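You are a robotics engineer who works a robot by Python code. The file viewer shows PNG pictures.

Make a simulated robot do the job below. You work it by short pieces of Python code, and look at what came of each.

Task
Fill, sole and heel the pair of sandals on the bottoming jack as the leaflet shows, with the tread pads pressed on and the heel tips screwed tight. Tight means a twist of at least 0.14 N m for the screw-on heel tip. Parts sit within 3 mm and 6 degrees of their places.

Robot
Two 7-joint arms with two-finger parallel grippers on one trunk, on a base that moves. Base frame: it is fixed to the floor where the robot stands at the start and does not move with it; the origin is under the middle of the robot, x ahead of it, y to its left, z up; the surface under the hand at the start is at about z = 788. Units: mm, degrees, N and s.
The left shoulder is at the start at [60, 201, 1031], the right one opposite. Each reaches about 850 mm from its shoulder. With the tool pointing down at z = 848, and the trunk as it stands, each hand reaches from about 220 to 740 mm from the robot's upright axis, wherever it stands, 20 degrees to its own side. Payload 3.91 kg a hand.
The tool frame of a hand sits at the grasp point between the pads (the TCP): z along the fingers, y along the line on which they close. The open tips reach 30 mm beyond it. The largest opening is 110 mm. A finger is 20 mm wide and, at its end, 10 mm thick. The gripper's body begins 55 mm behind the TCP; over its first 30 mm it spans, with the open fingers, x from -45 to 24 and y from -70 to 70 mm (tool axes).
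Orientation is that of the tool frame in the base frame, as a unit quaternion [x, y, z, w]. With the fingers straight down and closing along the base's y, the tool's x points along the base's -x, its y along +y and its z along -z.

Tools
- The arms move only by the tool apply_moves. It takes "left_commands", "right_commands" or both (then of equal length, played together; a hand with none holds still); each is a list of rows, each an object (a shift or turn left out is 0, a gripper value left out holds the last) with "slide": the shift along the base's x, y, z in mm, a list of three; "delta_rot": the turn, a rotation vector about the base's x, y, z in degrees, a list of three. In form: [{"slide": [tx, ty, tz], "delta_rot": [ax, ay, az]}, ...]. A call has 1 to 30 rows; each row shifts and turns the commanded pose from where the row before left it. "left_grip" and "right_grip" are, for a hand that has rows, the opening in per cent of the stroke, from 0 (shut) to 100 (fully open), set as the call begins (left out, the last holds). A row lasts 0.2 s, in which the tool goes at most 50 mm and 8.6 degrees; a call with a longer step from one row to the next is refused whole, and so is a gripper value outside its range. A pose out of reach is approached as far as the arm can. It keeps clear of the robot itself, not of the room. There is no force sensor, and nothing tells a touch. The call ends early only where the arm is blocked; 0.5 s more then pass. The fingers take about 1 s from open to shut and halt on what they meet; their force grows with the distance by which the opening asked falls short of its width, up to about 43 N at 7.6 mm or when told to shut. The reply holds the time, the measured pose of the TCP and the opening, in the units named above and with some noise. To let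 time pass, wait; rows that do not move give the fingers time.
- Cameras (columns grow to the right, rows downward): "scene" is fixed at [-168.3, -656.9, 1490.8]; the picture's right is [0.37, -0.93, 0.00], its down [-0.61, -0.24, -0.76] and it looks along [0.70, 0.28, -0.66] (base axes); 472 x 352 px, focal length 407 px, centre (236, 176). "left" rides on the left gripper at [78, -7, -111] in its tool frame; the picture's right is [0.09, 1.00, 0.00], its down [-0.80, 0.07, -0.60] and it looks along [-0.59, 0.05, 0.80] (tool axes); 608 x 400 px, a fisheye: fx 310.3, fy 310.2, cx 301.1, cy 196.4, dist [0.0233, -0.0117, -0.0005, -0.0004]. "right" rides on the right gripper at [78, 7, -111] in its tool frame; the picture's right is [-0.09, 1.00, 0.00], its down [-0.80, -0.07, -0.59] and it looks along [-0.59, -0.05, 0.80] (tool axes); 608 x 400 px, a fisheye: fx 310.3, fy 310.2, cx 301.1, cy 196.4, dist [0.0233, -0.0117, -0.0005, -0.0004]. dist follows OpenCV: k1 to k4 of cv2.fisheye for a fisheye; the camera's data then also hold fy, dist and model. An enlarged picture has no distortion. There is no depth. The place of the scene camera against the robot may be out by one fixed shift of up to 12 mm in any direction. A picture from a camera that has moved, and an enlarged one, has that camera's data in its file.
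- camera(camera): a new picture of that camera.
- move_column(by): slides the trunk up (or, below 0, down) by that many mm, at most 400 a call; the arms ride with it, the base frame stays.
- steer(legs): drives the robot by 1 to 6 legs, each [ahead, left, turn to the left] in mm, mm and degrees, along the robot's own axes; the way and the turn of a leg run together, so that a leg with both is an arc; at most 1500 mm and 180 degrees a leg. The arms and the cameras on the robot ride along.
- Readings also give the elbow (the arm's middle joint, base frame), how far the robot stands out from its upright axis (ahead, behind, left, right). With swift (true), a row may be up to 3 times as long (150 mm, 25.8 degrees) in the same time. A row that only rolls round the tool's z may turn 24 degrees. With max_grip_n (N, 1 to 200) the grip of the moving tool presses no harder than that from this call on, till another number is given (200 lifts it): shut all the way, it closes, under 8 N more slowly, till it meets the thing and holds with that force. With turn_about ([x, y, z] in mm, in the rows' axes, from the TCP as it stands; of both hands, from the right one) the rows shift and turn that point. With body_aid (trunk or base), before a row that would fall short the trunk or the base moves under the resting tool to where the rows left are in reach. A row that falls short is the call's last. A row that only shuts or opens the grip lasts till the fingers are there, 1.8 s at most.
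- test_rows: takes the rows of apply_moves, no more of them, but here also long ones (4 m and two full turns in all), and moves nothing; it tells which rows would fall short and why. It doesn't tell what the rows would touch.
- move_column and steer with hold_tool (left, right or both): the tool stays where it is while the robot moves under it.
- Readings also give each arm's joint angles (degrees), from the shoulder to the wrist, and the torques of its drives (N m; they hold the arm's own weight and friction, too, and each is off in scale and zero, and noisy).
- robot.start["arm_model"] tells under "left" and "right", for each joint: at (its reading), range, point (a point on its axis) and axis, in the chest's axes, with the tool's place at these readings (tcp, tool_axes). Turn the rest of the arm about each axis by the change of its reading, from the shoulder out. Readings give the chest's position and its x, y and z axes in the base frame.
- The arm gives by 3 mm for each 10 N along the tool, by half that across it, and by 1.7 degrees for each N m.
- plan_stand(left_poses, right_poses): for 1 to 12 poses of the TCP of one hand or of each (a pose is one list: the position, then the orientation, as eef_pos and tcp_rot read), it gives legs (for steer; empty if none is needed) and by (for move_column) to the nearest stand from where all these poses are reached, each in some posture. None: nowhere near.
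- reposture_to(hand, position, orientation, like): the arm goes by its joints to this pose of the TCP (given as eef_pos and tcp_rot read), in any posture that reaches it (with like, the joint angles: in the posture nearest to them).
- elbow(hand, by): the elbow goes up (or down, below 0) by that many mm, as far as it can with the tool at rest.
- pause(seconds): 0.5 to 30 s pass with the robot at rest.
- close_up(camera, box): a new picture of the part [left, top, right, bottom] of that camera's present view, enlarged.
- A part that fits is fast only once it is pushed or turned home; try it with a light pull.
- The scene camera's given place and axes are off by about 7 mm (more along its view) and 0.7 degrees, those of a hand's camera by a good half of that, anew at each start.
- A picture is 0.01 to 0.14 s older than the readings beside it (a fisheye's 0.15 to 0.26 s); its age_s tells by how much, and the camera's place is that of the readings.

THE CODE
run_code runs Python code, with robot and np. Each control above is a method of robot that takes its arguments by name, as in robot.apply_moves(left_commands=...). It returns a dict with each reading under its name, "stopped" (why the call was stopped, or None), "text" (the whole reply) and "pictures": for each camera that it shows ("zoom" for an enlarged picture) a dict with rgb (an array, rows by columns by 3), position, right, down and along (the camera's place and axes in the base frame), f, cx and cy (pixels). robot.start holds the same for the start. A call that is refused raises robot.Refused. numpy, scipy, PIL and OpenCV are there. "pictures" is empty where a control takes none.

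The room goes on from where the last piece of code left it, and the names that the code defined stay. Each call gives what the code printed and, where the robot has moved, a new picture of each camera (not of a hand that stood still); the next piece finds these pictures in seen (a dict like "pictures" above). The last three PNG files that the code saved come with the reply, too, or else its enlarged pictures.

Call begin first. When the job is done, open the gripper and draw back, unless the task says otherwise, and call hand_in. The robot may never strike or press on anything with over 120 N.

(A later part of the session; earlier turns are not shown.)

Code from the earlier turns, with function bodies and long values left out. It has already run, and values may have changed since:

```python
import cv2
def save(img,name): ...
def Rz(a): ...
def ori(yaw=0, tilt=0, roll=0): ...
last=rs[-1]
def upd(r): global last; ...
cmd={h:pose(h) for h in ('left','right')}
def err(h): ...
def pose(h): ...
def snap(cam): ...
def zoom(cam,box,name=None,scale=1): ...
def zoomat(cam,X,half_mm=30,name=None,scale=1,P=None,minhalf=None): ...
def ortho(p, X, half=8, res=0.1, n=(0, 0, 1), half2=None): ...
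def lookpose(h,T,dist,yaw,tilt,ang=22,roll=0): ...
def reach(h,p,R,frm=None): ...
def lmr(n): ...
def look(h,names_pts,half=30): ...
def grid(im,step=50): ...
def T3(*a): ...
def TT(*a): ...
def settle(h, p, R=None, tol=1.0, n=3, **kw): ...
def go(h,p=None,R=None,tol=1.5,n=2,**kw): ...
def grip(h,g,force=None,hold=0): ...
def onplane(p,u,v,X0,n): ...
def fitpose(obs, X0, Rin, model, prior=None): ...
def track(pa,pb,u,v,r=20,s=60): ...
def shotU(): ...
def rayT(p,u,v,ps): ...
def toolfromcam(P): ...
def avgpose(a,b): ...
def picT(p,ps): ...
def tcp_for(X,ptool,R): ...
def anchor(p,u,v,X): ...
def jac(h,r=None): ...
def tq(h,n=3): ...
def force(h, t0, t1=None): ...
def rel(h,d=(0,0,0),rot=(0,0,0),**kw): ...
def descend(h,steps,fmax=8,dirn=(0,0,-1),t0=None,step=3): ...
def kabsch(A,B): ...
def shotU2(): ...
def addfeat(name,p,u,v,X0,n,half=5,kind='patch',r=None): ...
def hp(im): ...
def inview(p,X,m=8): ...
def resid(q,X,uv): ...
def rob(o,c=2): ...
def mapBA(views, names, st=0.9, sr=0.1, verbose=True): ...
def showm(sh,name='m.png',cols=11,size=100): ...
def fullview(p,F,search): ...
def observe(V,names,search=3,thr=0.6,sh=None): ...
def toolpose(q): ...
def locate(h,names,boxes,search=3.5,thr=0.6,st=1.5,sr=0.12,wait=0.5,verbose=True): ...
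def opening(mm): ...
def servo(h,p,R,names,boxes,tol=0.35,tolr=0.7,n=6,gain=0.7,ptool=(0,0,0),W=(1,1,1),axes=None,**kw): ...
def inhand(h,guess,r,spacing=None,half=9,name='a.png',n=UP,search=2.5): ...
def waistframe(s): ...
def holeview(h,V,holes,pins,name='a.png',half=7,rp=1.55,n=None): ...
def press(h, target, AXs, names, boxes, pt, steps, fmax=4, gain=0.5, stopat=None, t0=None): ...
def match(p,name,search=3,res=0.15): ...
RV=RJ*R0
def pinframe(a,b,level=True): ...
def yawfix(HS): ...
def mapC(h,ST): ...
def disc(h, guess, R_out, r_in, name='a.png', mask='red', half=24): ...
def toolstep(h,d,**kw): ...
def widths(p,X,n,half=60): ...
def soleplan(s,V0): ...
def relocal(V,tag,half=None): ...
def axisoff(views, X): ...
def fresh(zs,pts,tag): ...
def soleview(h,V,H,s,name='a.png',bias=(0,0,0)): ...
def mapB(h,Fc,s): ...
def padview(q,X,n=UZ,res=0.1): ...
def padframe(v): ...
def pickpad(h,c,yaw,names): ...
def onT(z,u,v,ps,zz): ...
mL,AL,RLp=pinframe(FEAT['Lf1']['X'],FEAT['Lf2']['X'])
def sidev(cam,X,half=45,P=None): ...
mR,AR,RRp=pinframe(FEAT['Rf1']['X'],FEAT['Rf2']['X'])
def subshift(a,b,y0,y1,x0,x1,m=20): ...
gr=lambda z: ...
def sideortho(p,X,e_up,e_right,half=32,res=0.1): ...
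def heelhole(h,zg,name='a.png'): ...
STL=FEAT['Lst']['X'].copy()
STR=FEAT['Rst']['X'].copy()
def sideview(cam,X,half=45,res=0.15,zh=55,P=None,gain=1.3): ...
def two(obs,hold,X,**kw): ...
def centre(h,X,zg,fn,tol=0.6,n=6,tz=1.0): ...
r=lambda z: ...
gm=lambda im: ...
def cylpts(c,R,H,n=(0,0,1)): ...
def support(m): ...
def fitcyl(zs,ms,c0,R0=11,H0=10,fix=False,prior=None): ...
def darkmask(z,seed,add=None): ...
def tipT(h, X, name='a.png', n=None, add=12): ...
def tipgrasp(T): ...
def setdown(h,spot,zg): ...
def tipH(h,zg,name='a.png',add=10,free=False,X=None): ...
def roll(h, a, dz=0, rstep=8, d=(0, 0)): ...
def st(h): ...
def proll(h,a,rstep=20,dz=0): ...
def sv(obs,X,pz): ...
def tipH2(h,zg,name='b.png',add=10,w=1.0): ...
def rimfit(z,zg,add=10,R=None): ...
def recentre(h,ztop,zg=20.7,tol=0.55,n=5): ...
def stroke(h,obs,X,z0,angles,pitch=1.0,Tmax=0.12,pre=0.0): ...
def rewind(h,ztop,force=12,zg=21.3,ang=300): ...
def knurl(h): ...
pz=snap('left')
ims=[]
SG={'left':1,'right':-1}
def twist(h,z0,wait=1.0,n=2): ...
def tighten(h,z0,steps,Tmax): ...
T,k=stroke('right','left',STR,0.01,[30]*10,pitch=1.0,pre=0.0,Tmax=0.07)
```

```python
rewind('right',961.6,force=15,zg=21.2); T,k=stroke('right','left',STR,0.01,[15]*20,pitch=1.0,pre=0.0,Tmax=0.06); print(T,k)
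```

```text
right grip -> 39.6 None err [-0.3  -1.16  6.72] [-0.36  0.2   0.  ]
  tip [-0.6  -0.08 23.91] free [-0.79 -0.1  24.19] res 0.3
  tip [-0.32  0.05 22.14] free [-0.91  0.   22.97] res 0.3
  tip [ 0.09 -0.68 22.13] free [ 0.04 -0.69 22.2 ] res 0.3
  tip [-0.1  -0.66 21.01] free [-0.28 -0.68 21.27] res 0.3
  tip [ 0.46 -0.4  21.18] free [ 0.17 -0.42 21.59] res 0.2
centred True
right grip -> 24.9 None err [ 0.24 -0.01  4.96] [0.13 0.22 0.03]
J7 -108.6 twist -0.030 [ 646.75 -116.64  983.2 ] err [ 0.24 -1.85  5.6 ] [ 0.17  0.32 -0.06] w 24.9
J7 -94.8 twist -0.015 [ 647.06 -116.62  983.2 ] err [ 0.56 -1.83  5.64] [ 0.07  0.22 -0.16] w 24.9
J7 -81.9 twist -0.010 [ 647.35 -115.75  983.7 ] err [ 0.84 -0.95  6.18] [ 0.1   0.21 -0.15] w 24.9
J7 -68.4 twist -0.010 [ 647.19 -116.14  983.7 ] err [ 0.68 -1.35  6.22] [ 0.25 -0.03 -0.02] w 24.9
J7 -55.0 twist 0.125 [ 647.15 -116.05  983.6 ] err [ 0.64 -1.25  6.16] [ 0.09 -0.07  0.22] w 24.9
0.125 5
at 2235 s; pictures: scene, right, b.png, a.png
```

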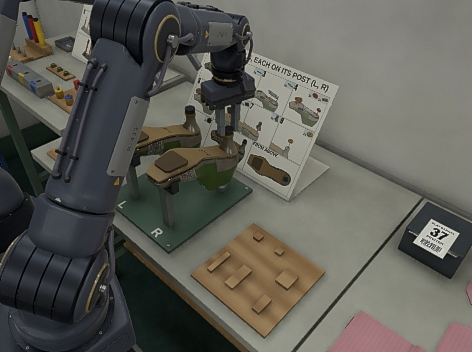

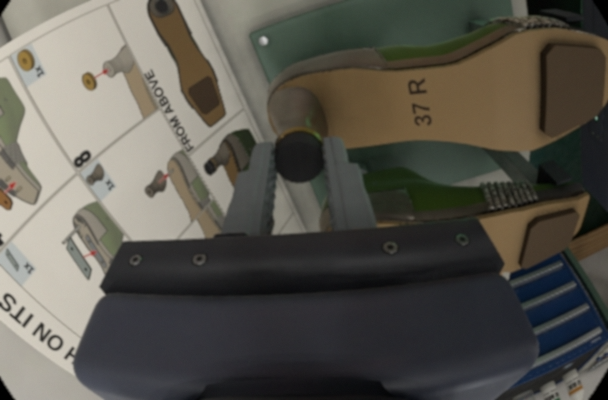

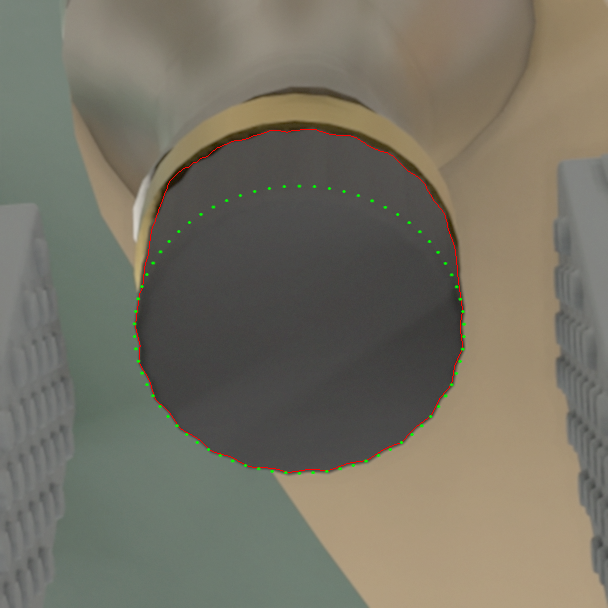

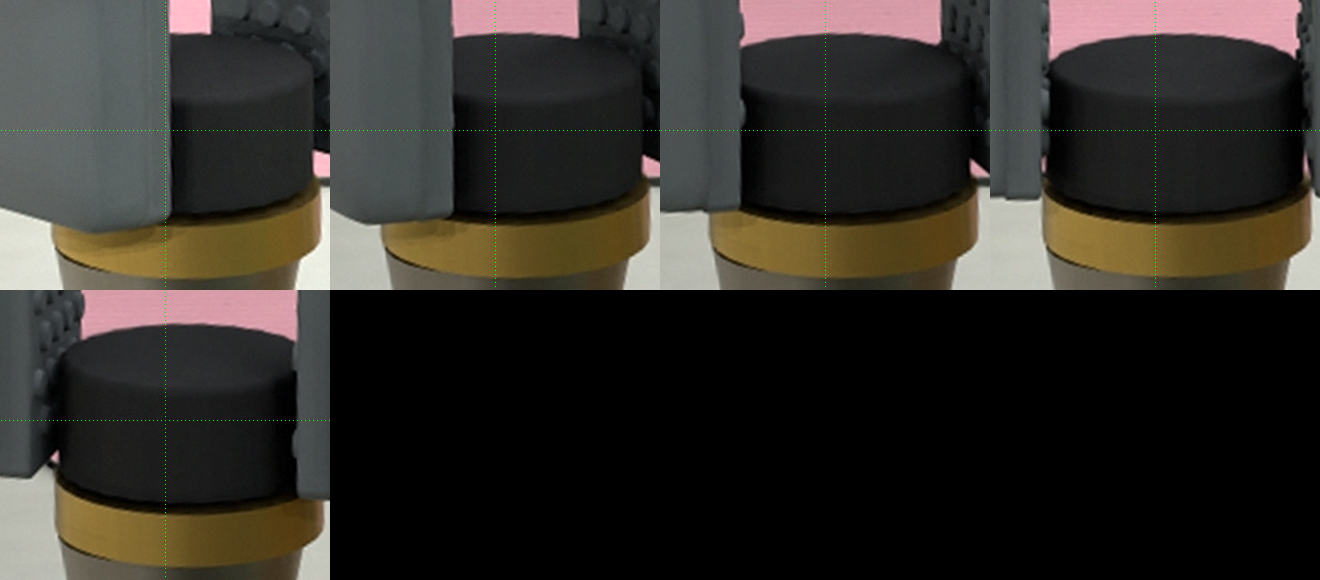

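```python
grip('right',0,force=25,hold=3); print(twist('right',0.01))
T=tighten('right',0.01,[3]*8,0.22); print(T)
```

```text
right grip -> 24.9 None err [ 0.64 -1.25  6.16] [ 0.19 -0.31  0.22]
0.034999999999999996
J7 -52.3 twist [0.19 0.16 0.14 0.13] yaw err 0.30 w 24.9
J7 -49.7 twist [0.22 0.22 0.2  0.19] yaw err 0.37 w 24.9
J7 -47.1 twist [0.23 0.24 0.22 0.22] yaw err 0.40 w 24.9
J7 -44.4 twist [0.3  0.29 0.27 0.25] yaw err 0.31 w 24.9
0.26
at 2246 s; pictures: scene, right, a.png
```

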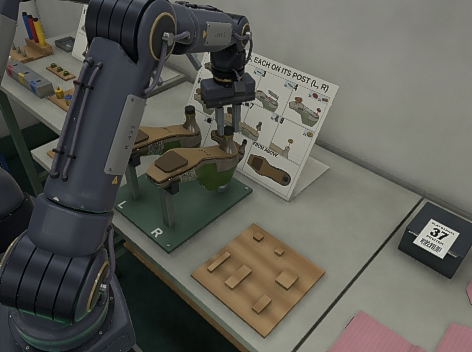

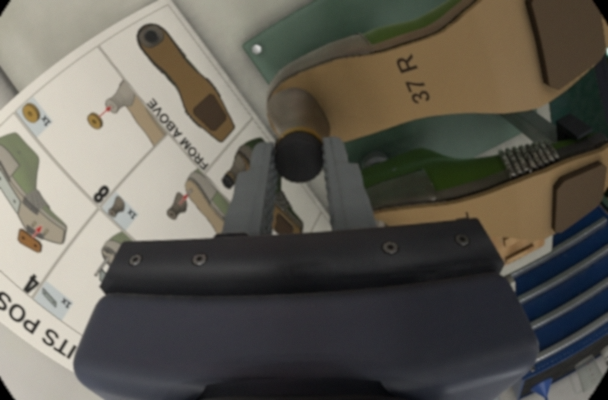

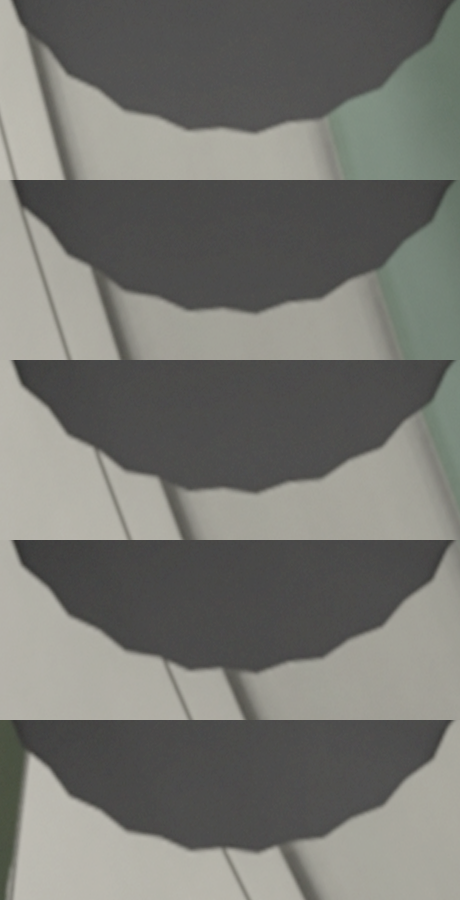

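```python
grip('right',opening(44),hold=2); print('free twist',twist('right',0.01,n=3))
rel('right',(0,0,60),step=6); go('right',STR+[0,0,75],RV); upd(robot.pause(seconds=0.6))
a,_,_=sideview('left',STR+[0,0,-25],half=45,res=0.15,zh=55); b,_,_=sideview('left',STR+[0,0,-5],half=21,res=0.07,zh=26,gain=1.6)
save(np.hstack([a[:599],b[:599]]),'b.png')
```

```text
right grip -> 43.9 None err [-1.04 -2.16  5.56] [0.41 0.07 0.05]
free twist -0.003333333333333333
right settled [ 647.94 -116.37 1033.  ] err [ 0.15 -0.01  1.13] [0.22 0.05 0.09]
at 2256 s; pictures: scene, right, b.png
```

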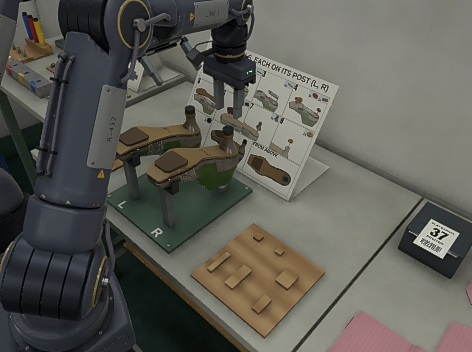

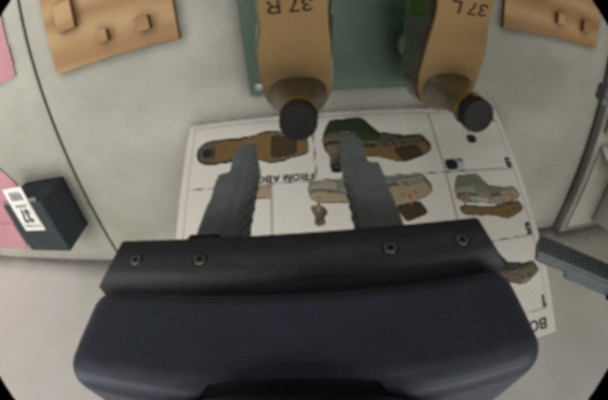

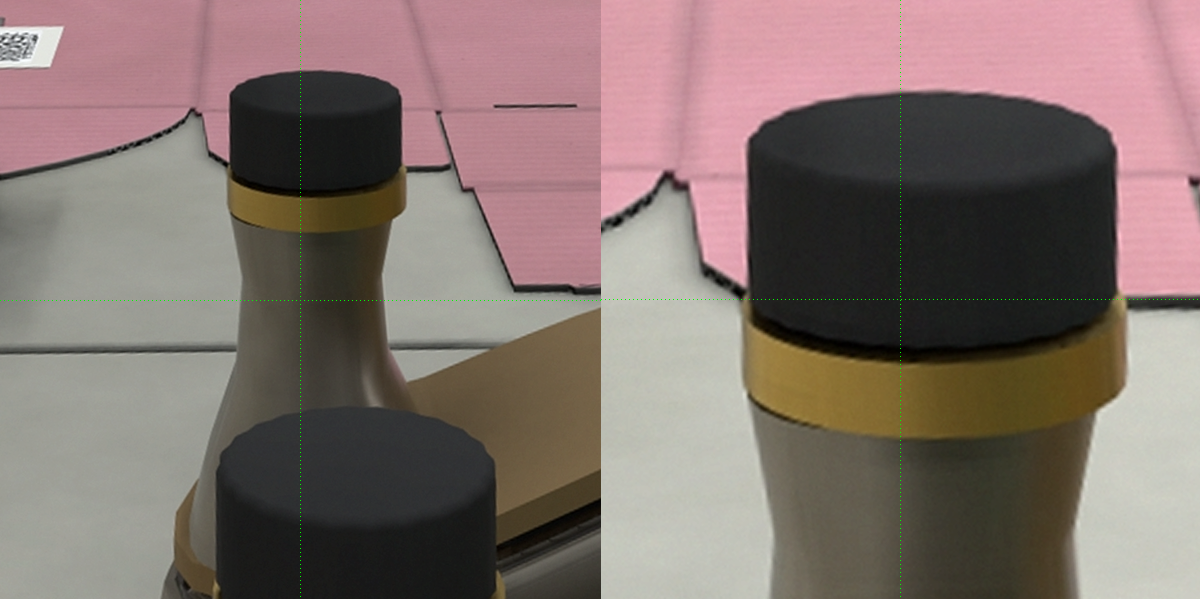

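```python
go('right',(600,-160,1110),RV); go('right',(480,-400,1100),RV,grip=100)
go('left',cmd['left'][0]+[-30,30,70],ori(-45,20))
outs=[]
for ST,m in ((STL,mL),(STR,mR)):
    p_,R_=lookpose('left',ST,260,1.8,-20); ok=reach('left',p_,R_)[0]; print(p_,ok)
    if not ok:
        p_,R_=lookpose('left',ST,260,1.8,-8); print(p_,reach('left',p_,R_)[0])
    go('left',p_,R_); upd(robot.pause(seconds=0.6))
    z=zoomat('left',ST-[0,0,50],45); im,f=ortho(z,ST-[0,0,54],36,0.12); im=gm(im); im[::4,300]=(0,255,0); im[300,::4]=(0,255,0); outs.append(im)
save(np.hstack(outs),'a.png')
```

```text
right settled [ 601.19 -160.41 1110.5 ] err [ 1.19 -0.41  0.5 ] [-0.2  -0.16  0.09]
right settled [ 479.41 -397.93 1100.1 ] err [-0.59  2.07  0.1 ] [-0.11 -0.02  0.09]
left settled [ 624.26  109.01 1115.3 ] err [-0.52 -0.77  0.21] [-0.54  0.2   0.25]
[ 669.49   20.86 1085.8 ] False
[ 642.14   20.   1088.44] True
left settled [ 642.16   18.61 1088.  ] err [ 0.02 -1.38 -0.44] [-0.02 -0.08  0.28]
[ 673.81 -108.54 1085.73] False
[ 646.46 -109.4  1088.37] True
left settled [ 646.39 -109.22 1088.6 ] err [-0.06  0.18  0.23] [-0.05 -0.08 -0.19]
at 2273 s; pictures: scene, right, left, a.png
```

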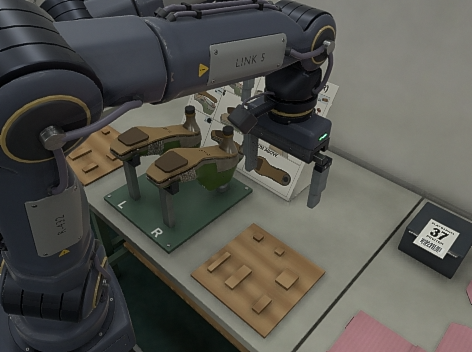

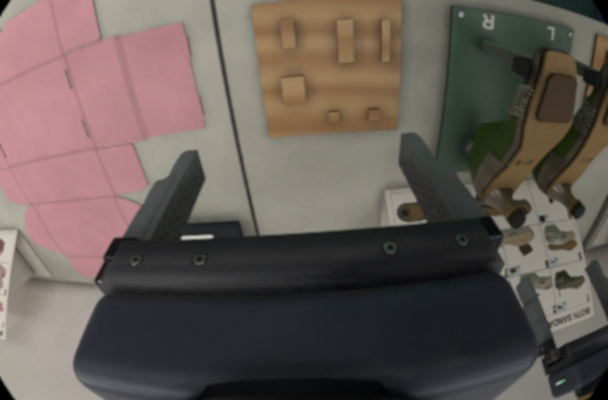

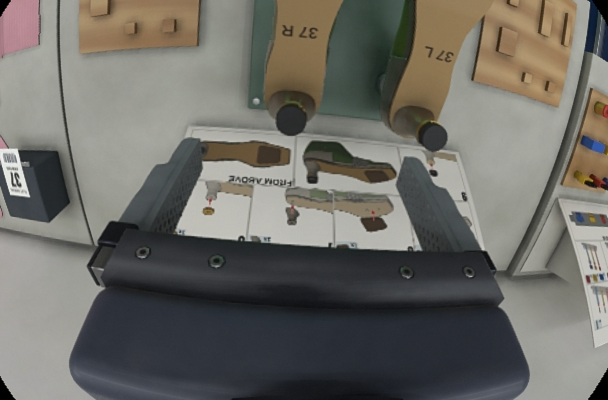

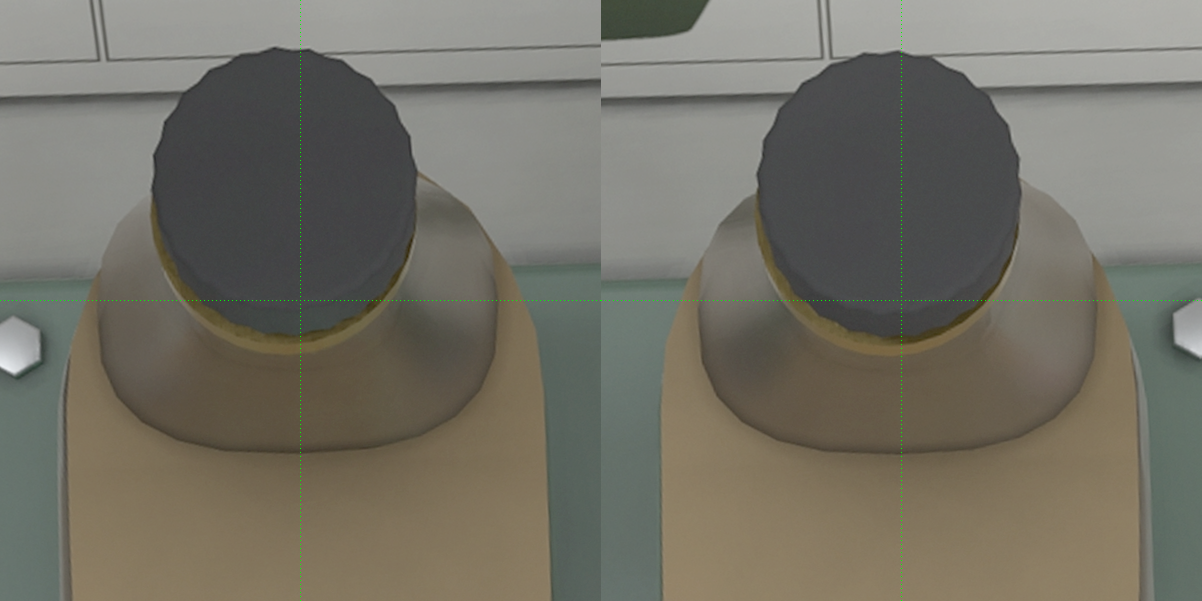

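```python
go('left',(580,-20,1130),RV)
C=np.array([545,-50,920.])
p_,R_=lookpose('left',C,420,-90,38); print(p_,reach('left',p_,R_)[0])
go('left',(540,160,1130),ori(-45,20)); go('left',p_,R_); upd(robot.pause(seconds=0.6))
z1=zoomat('left',C+[0,40,-10],150); save(cv2.rotate(cv2.resize(gm(z1['rgb']),None,fx=1.5,fy=1.5,interpolation=cv2.INTER_CUBIC),cv2.ROTATE_180),'a.png')
go('left',(500,230,1130),ori(-45,20)); go('left',(470,250,1110),RV,grip=100)
upd(robot.pause(seconds=2))
z2=zoom('scene',[95,90,265,230]); save(cv2.resize(z2['rgb'],None,fx=2,fy=2,interpolation=cv2.INTER_CUBIC),'b.png')
```

```text
left settled [ 579.64  -21.   1129.9 ] err [-0.36 -1.   -0.1 ] [0.06 0.25 0.21]
[ 552.    183.93 1090.55] True
left settled [ 540.67  160.66 1129.  ] err [ 0.67  0.66 -1.  ] [-0.09 -0.03  0.08]
left settled [ 550.87  183.68 1090.3 ] err [-1.13 -0.25 -0.25] [ 0.08 -0.13  0.19]
left settled [ 498.03  230.26 1129.5 ] err [-1.97  0.26 -0.5 ] [-0.18  0.08 -0.01]
left settled [ 469.5   250.95 1110.2 ] err [-0.5   0.95  0.2 ] [ 0.25 -0.06 -0.02]
at 2290 s; pictures: scene, left, a.png, b.png
```

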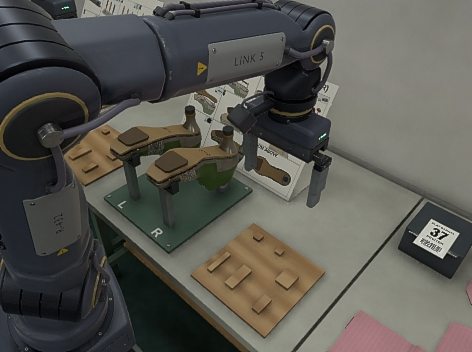

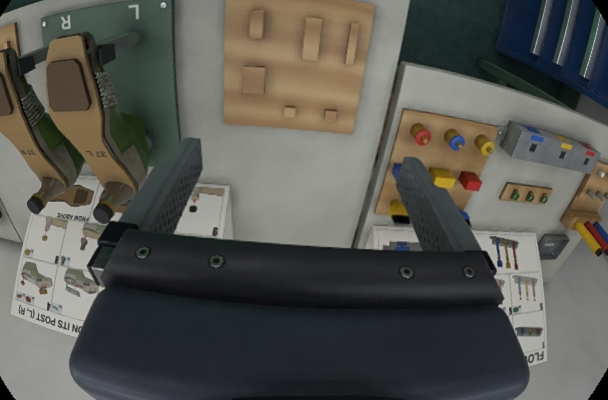

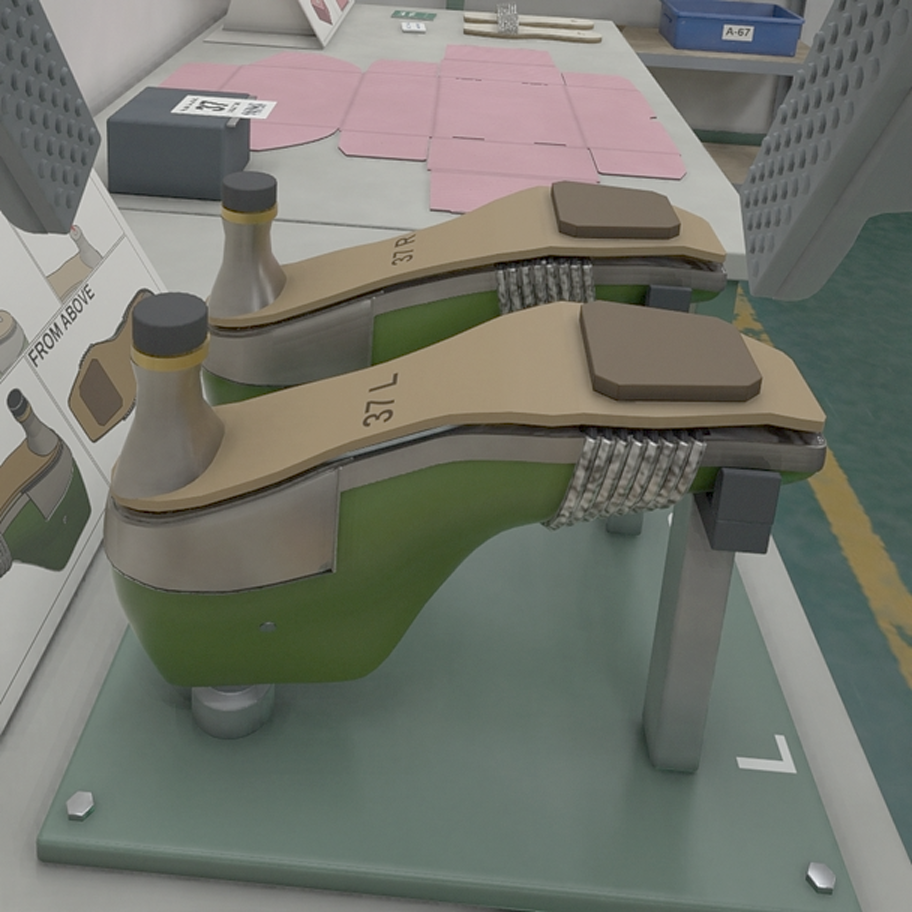

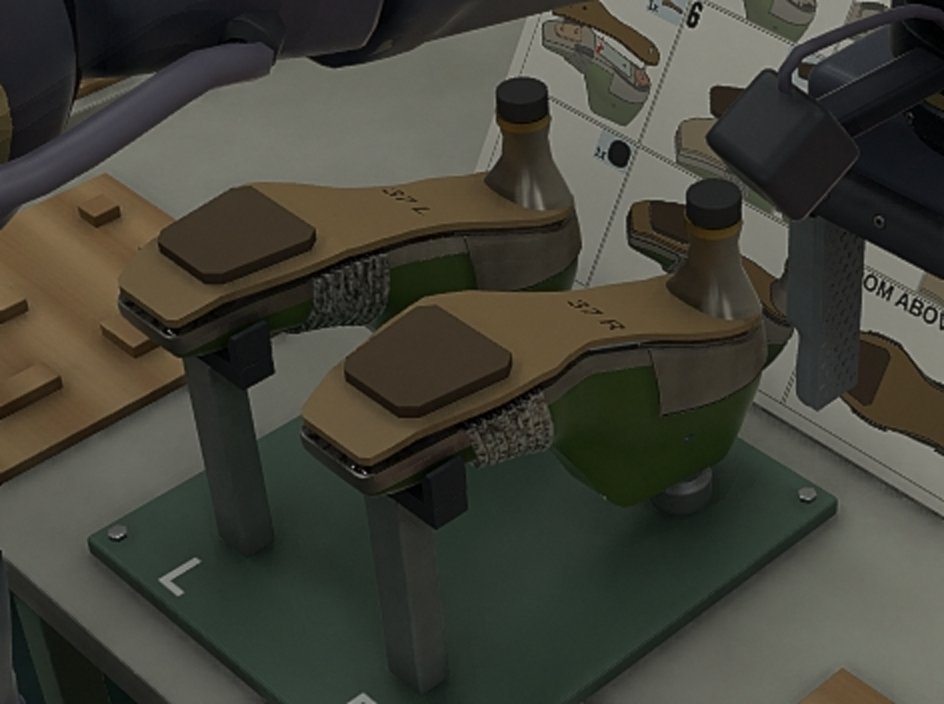

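Request:
hand_in()

```text
Handed in.
```

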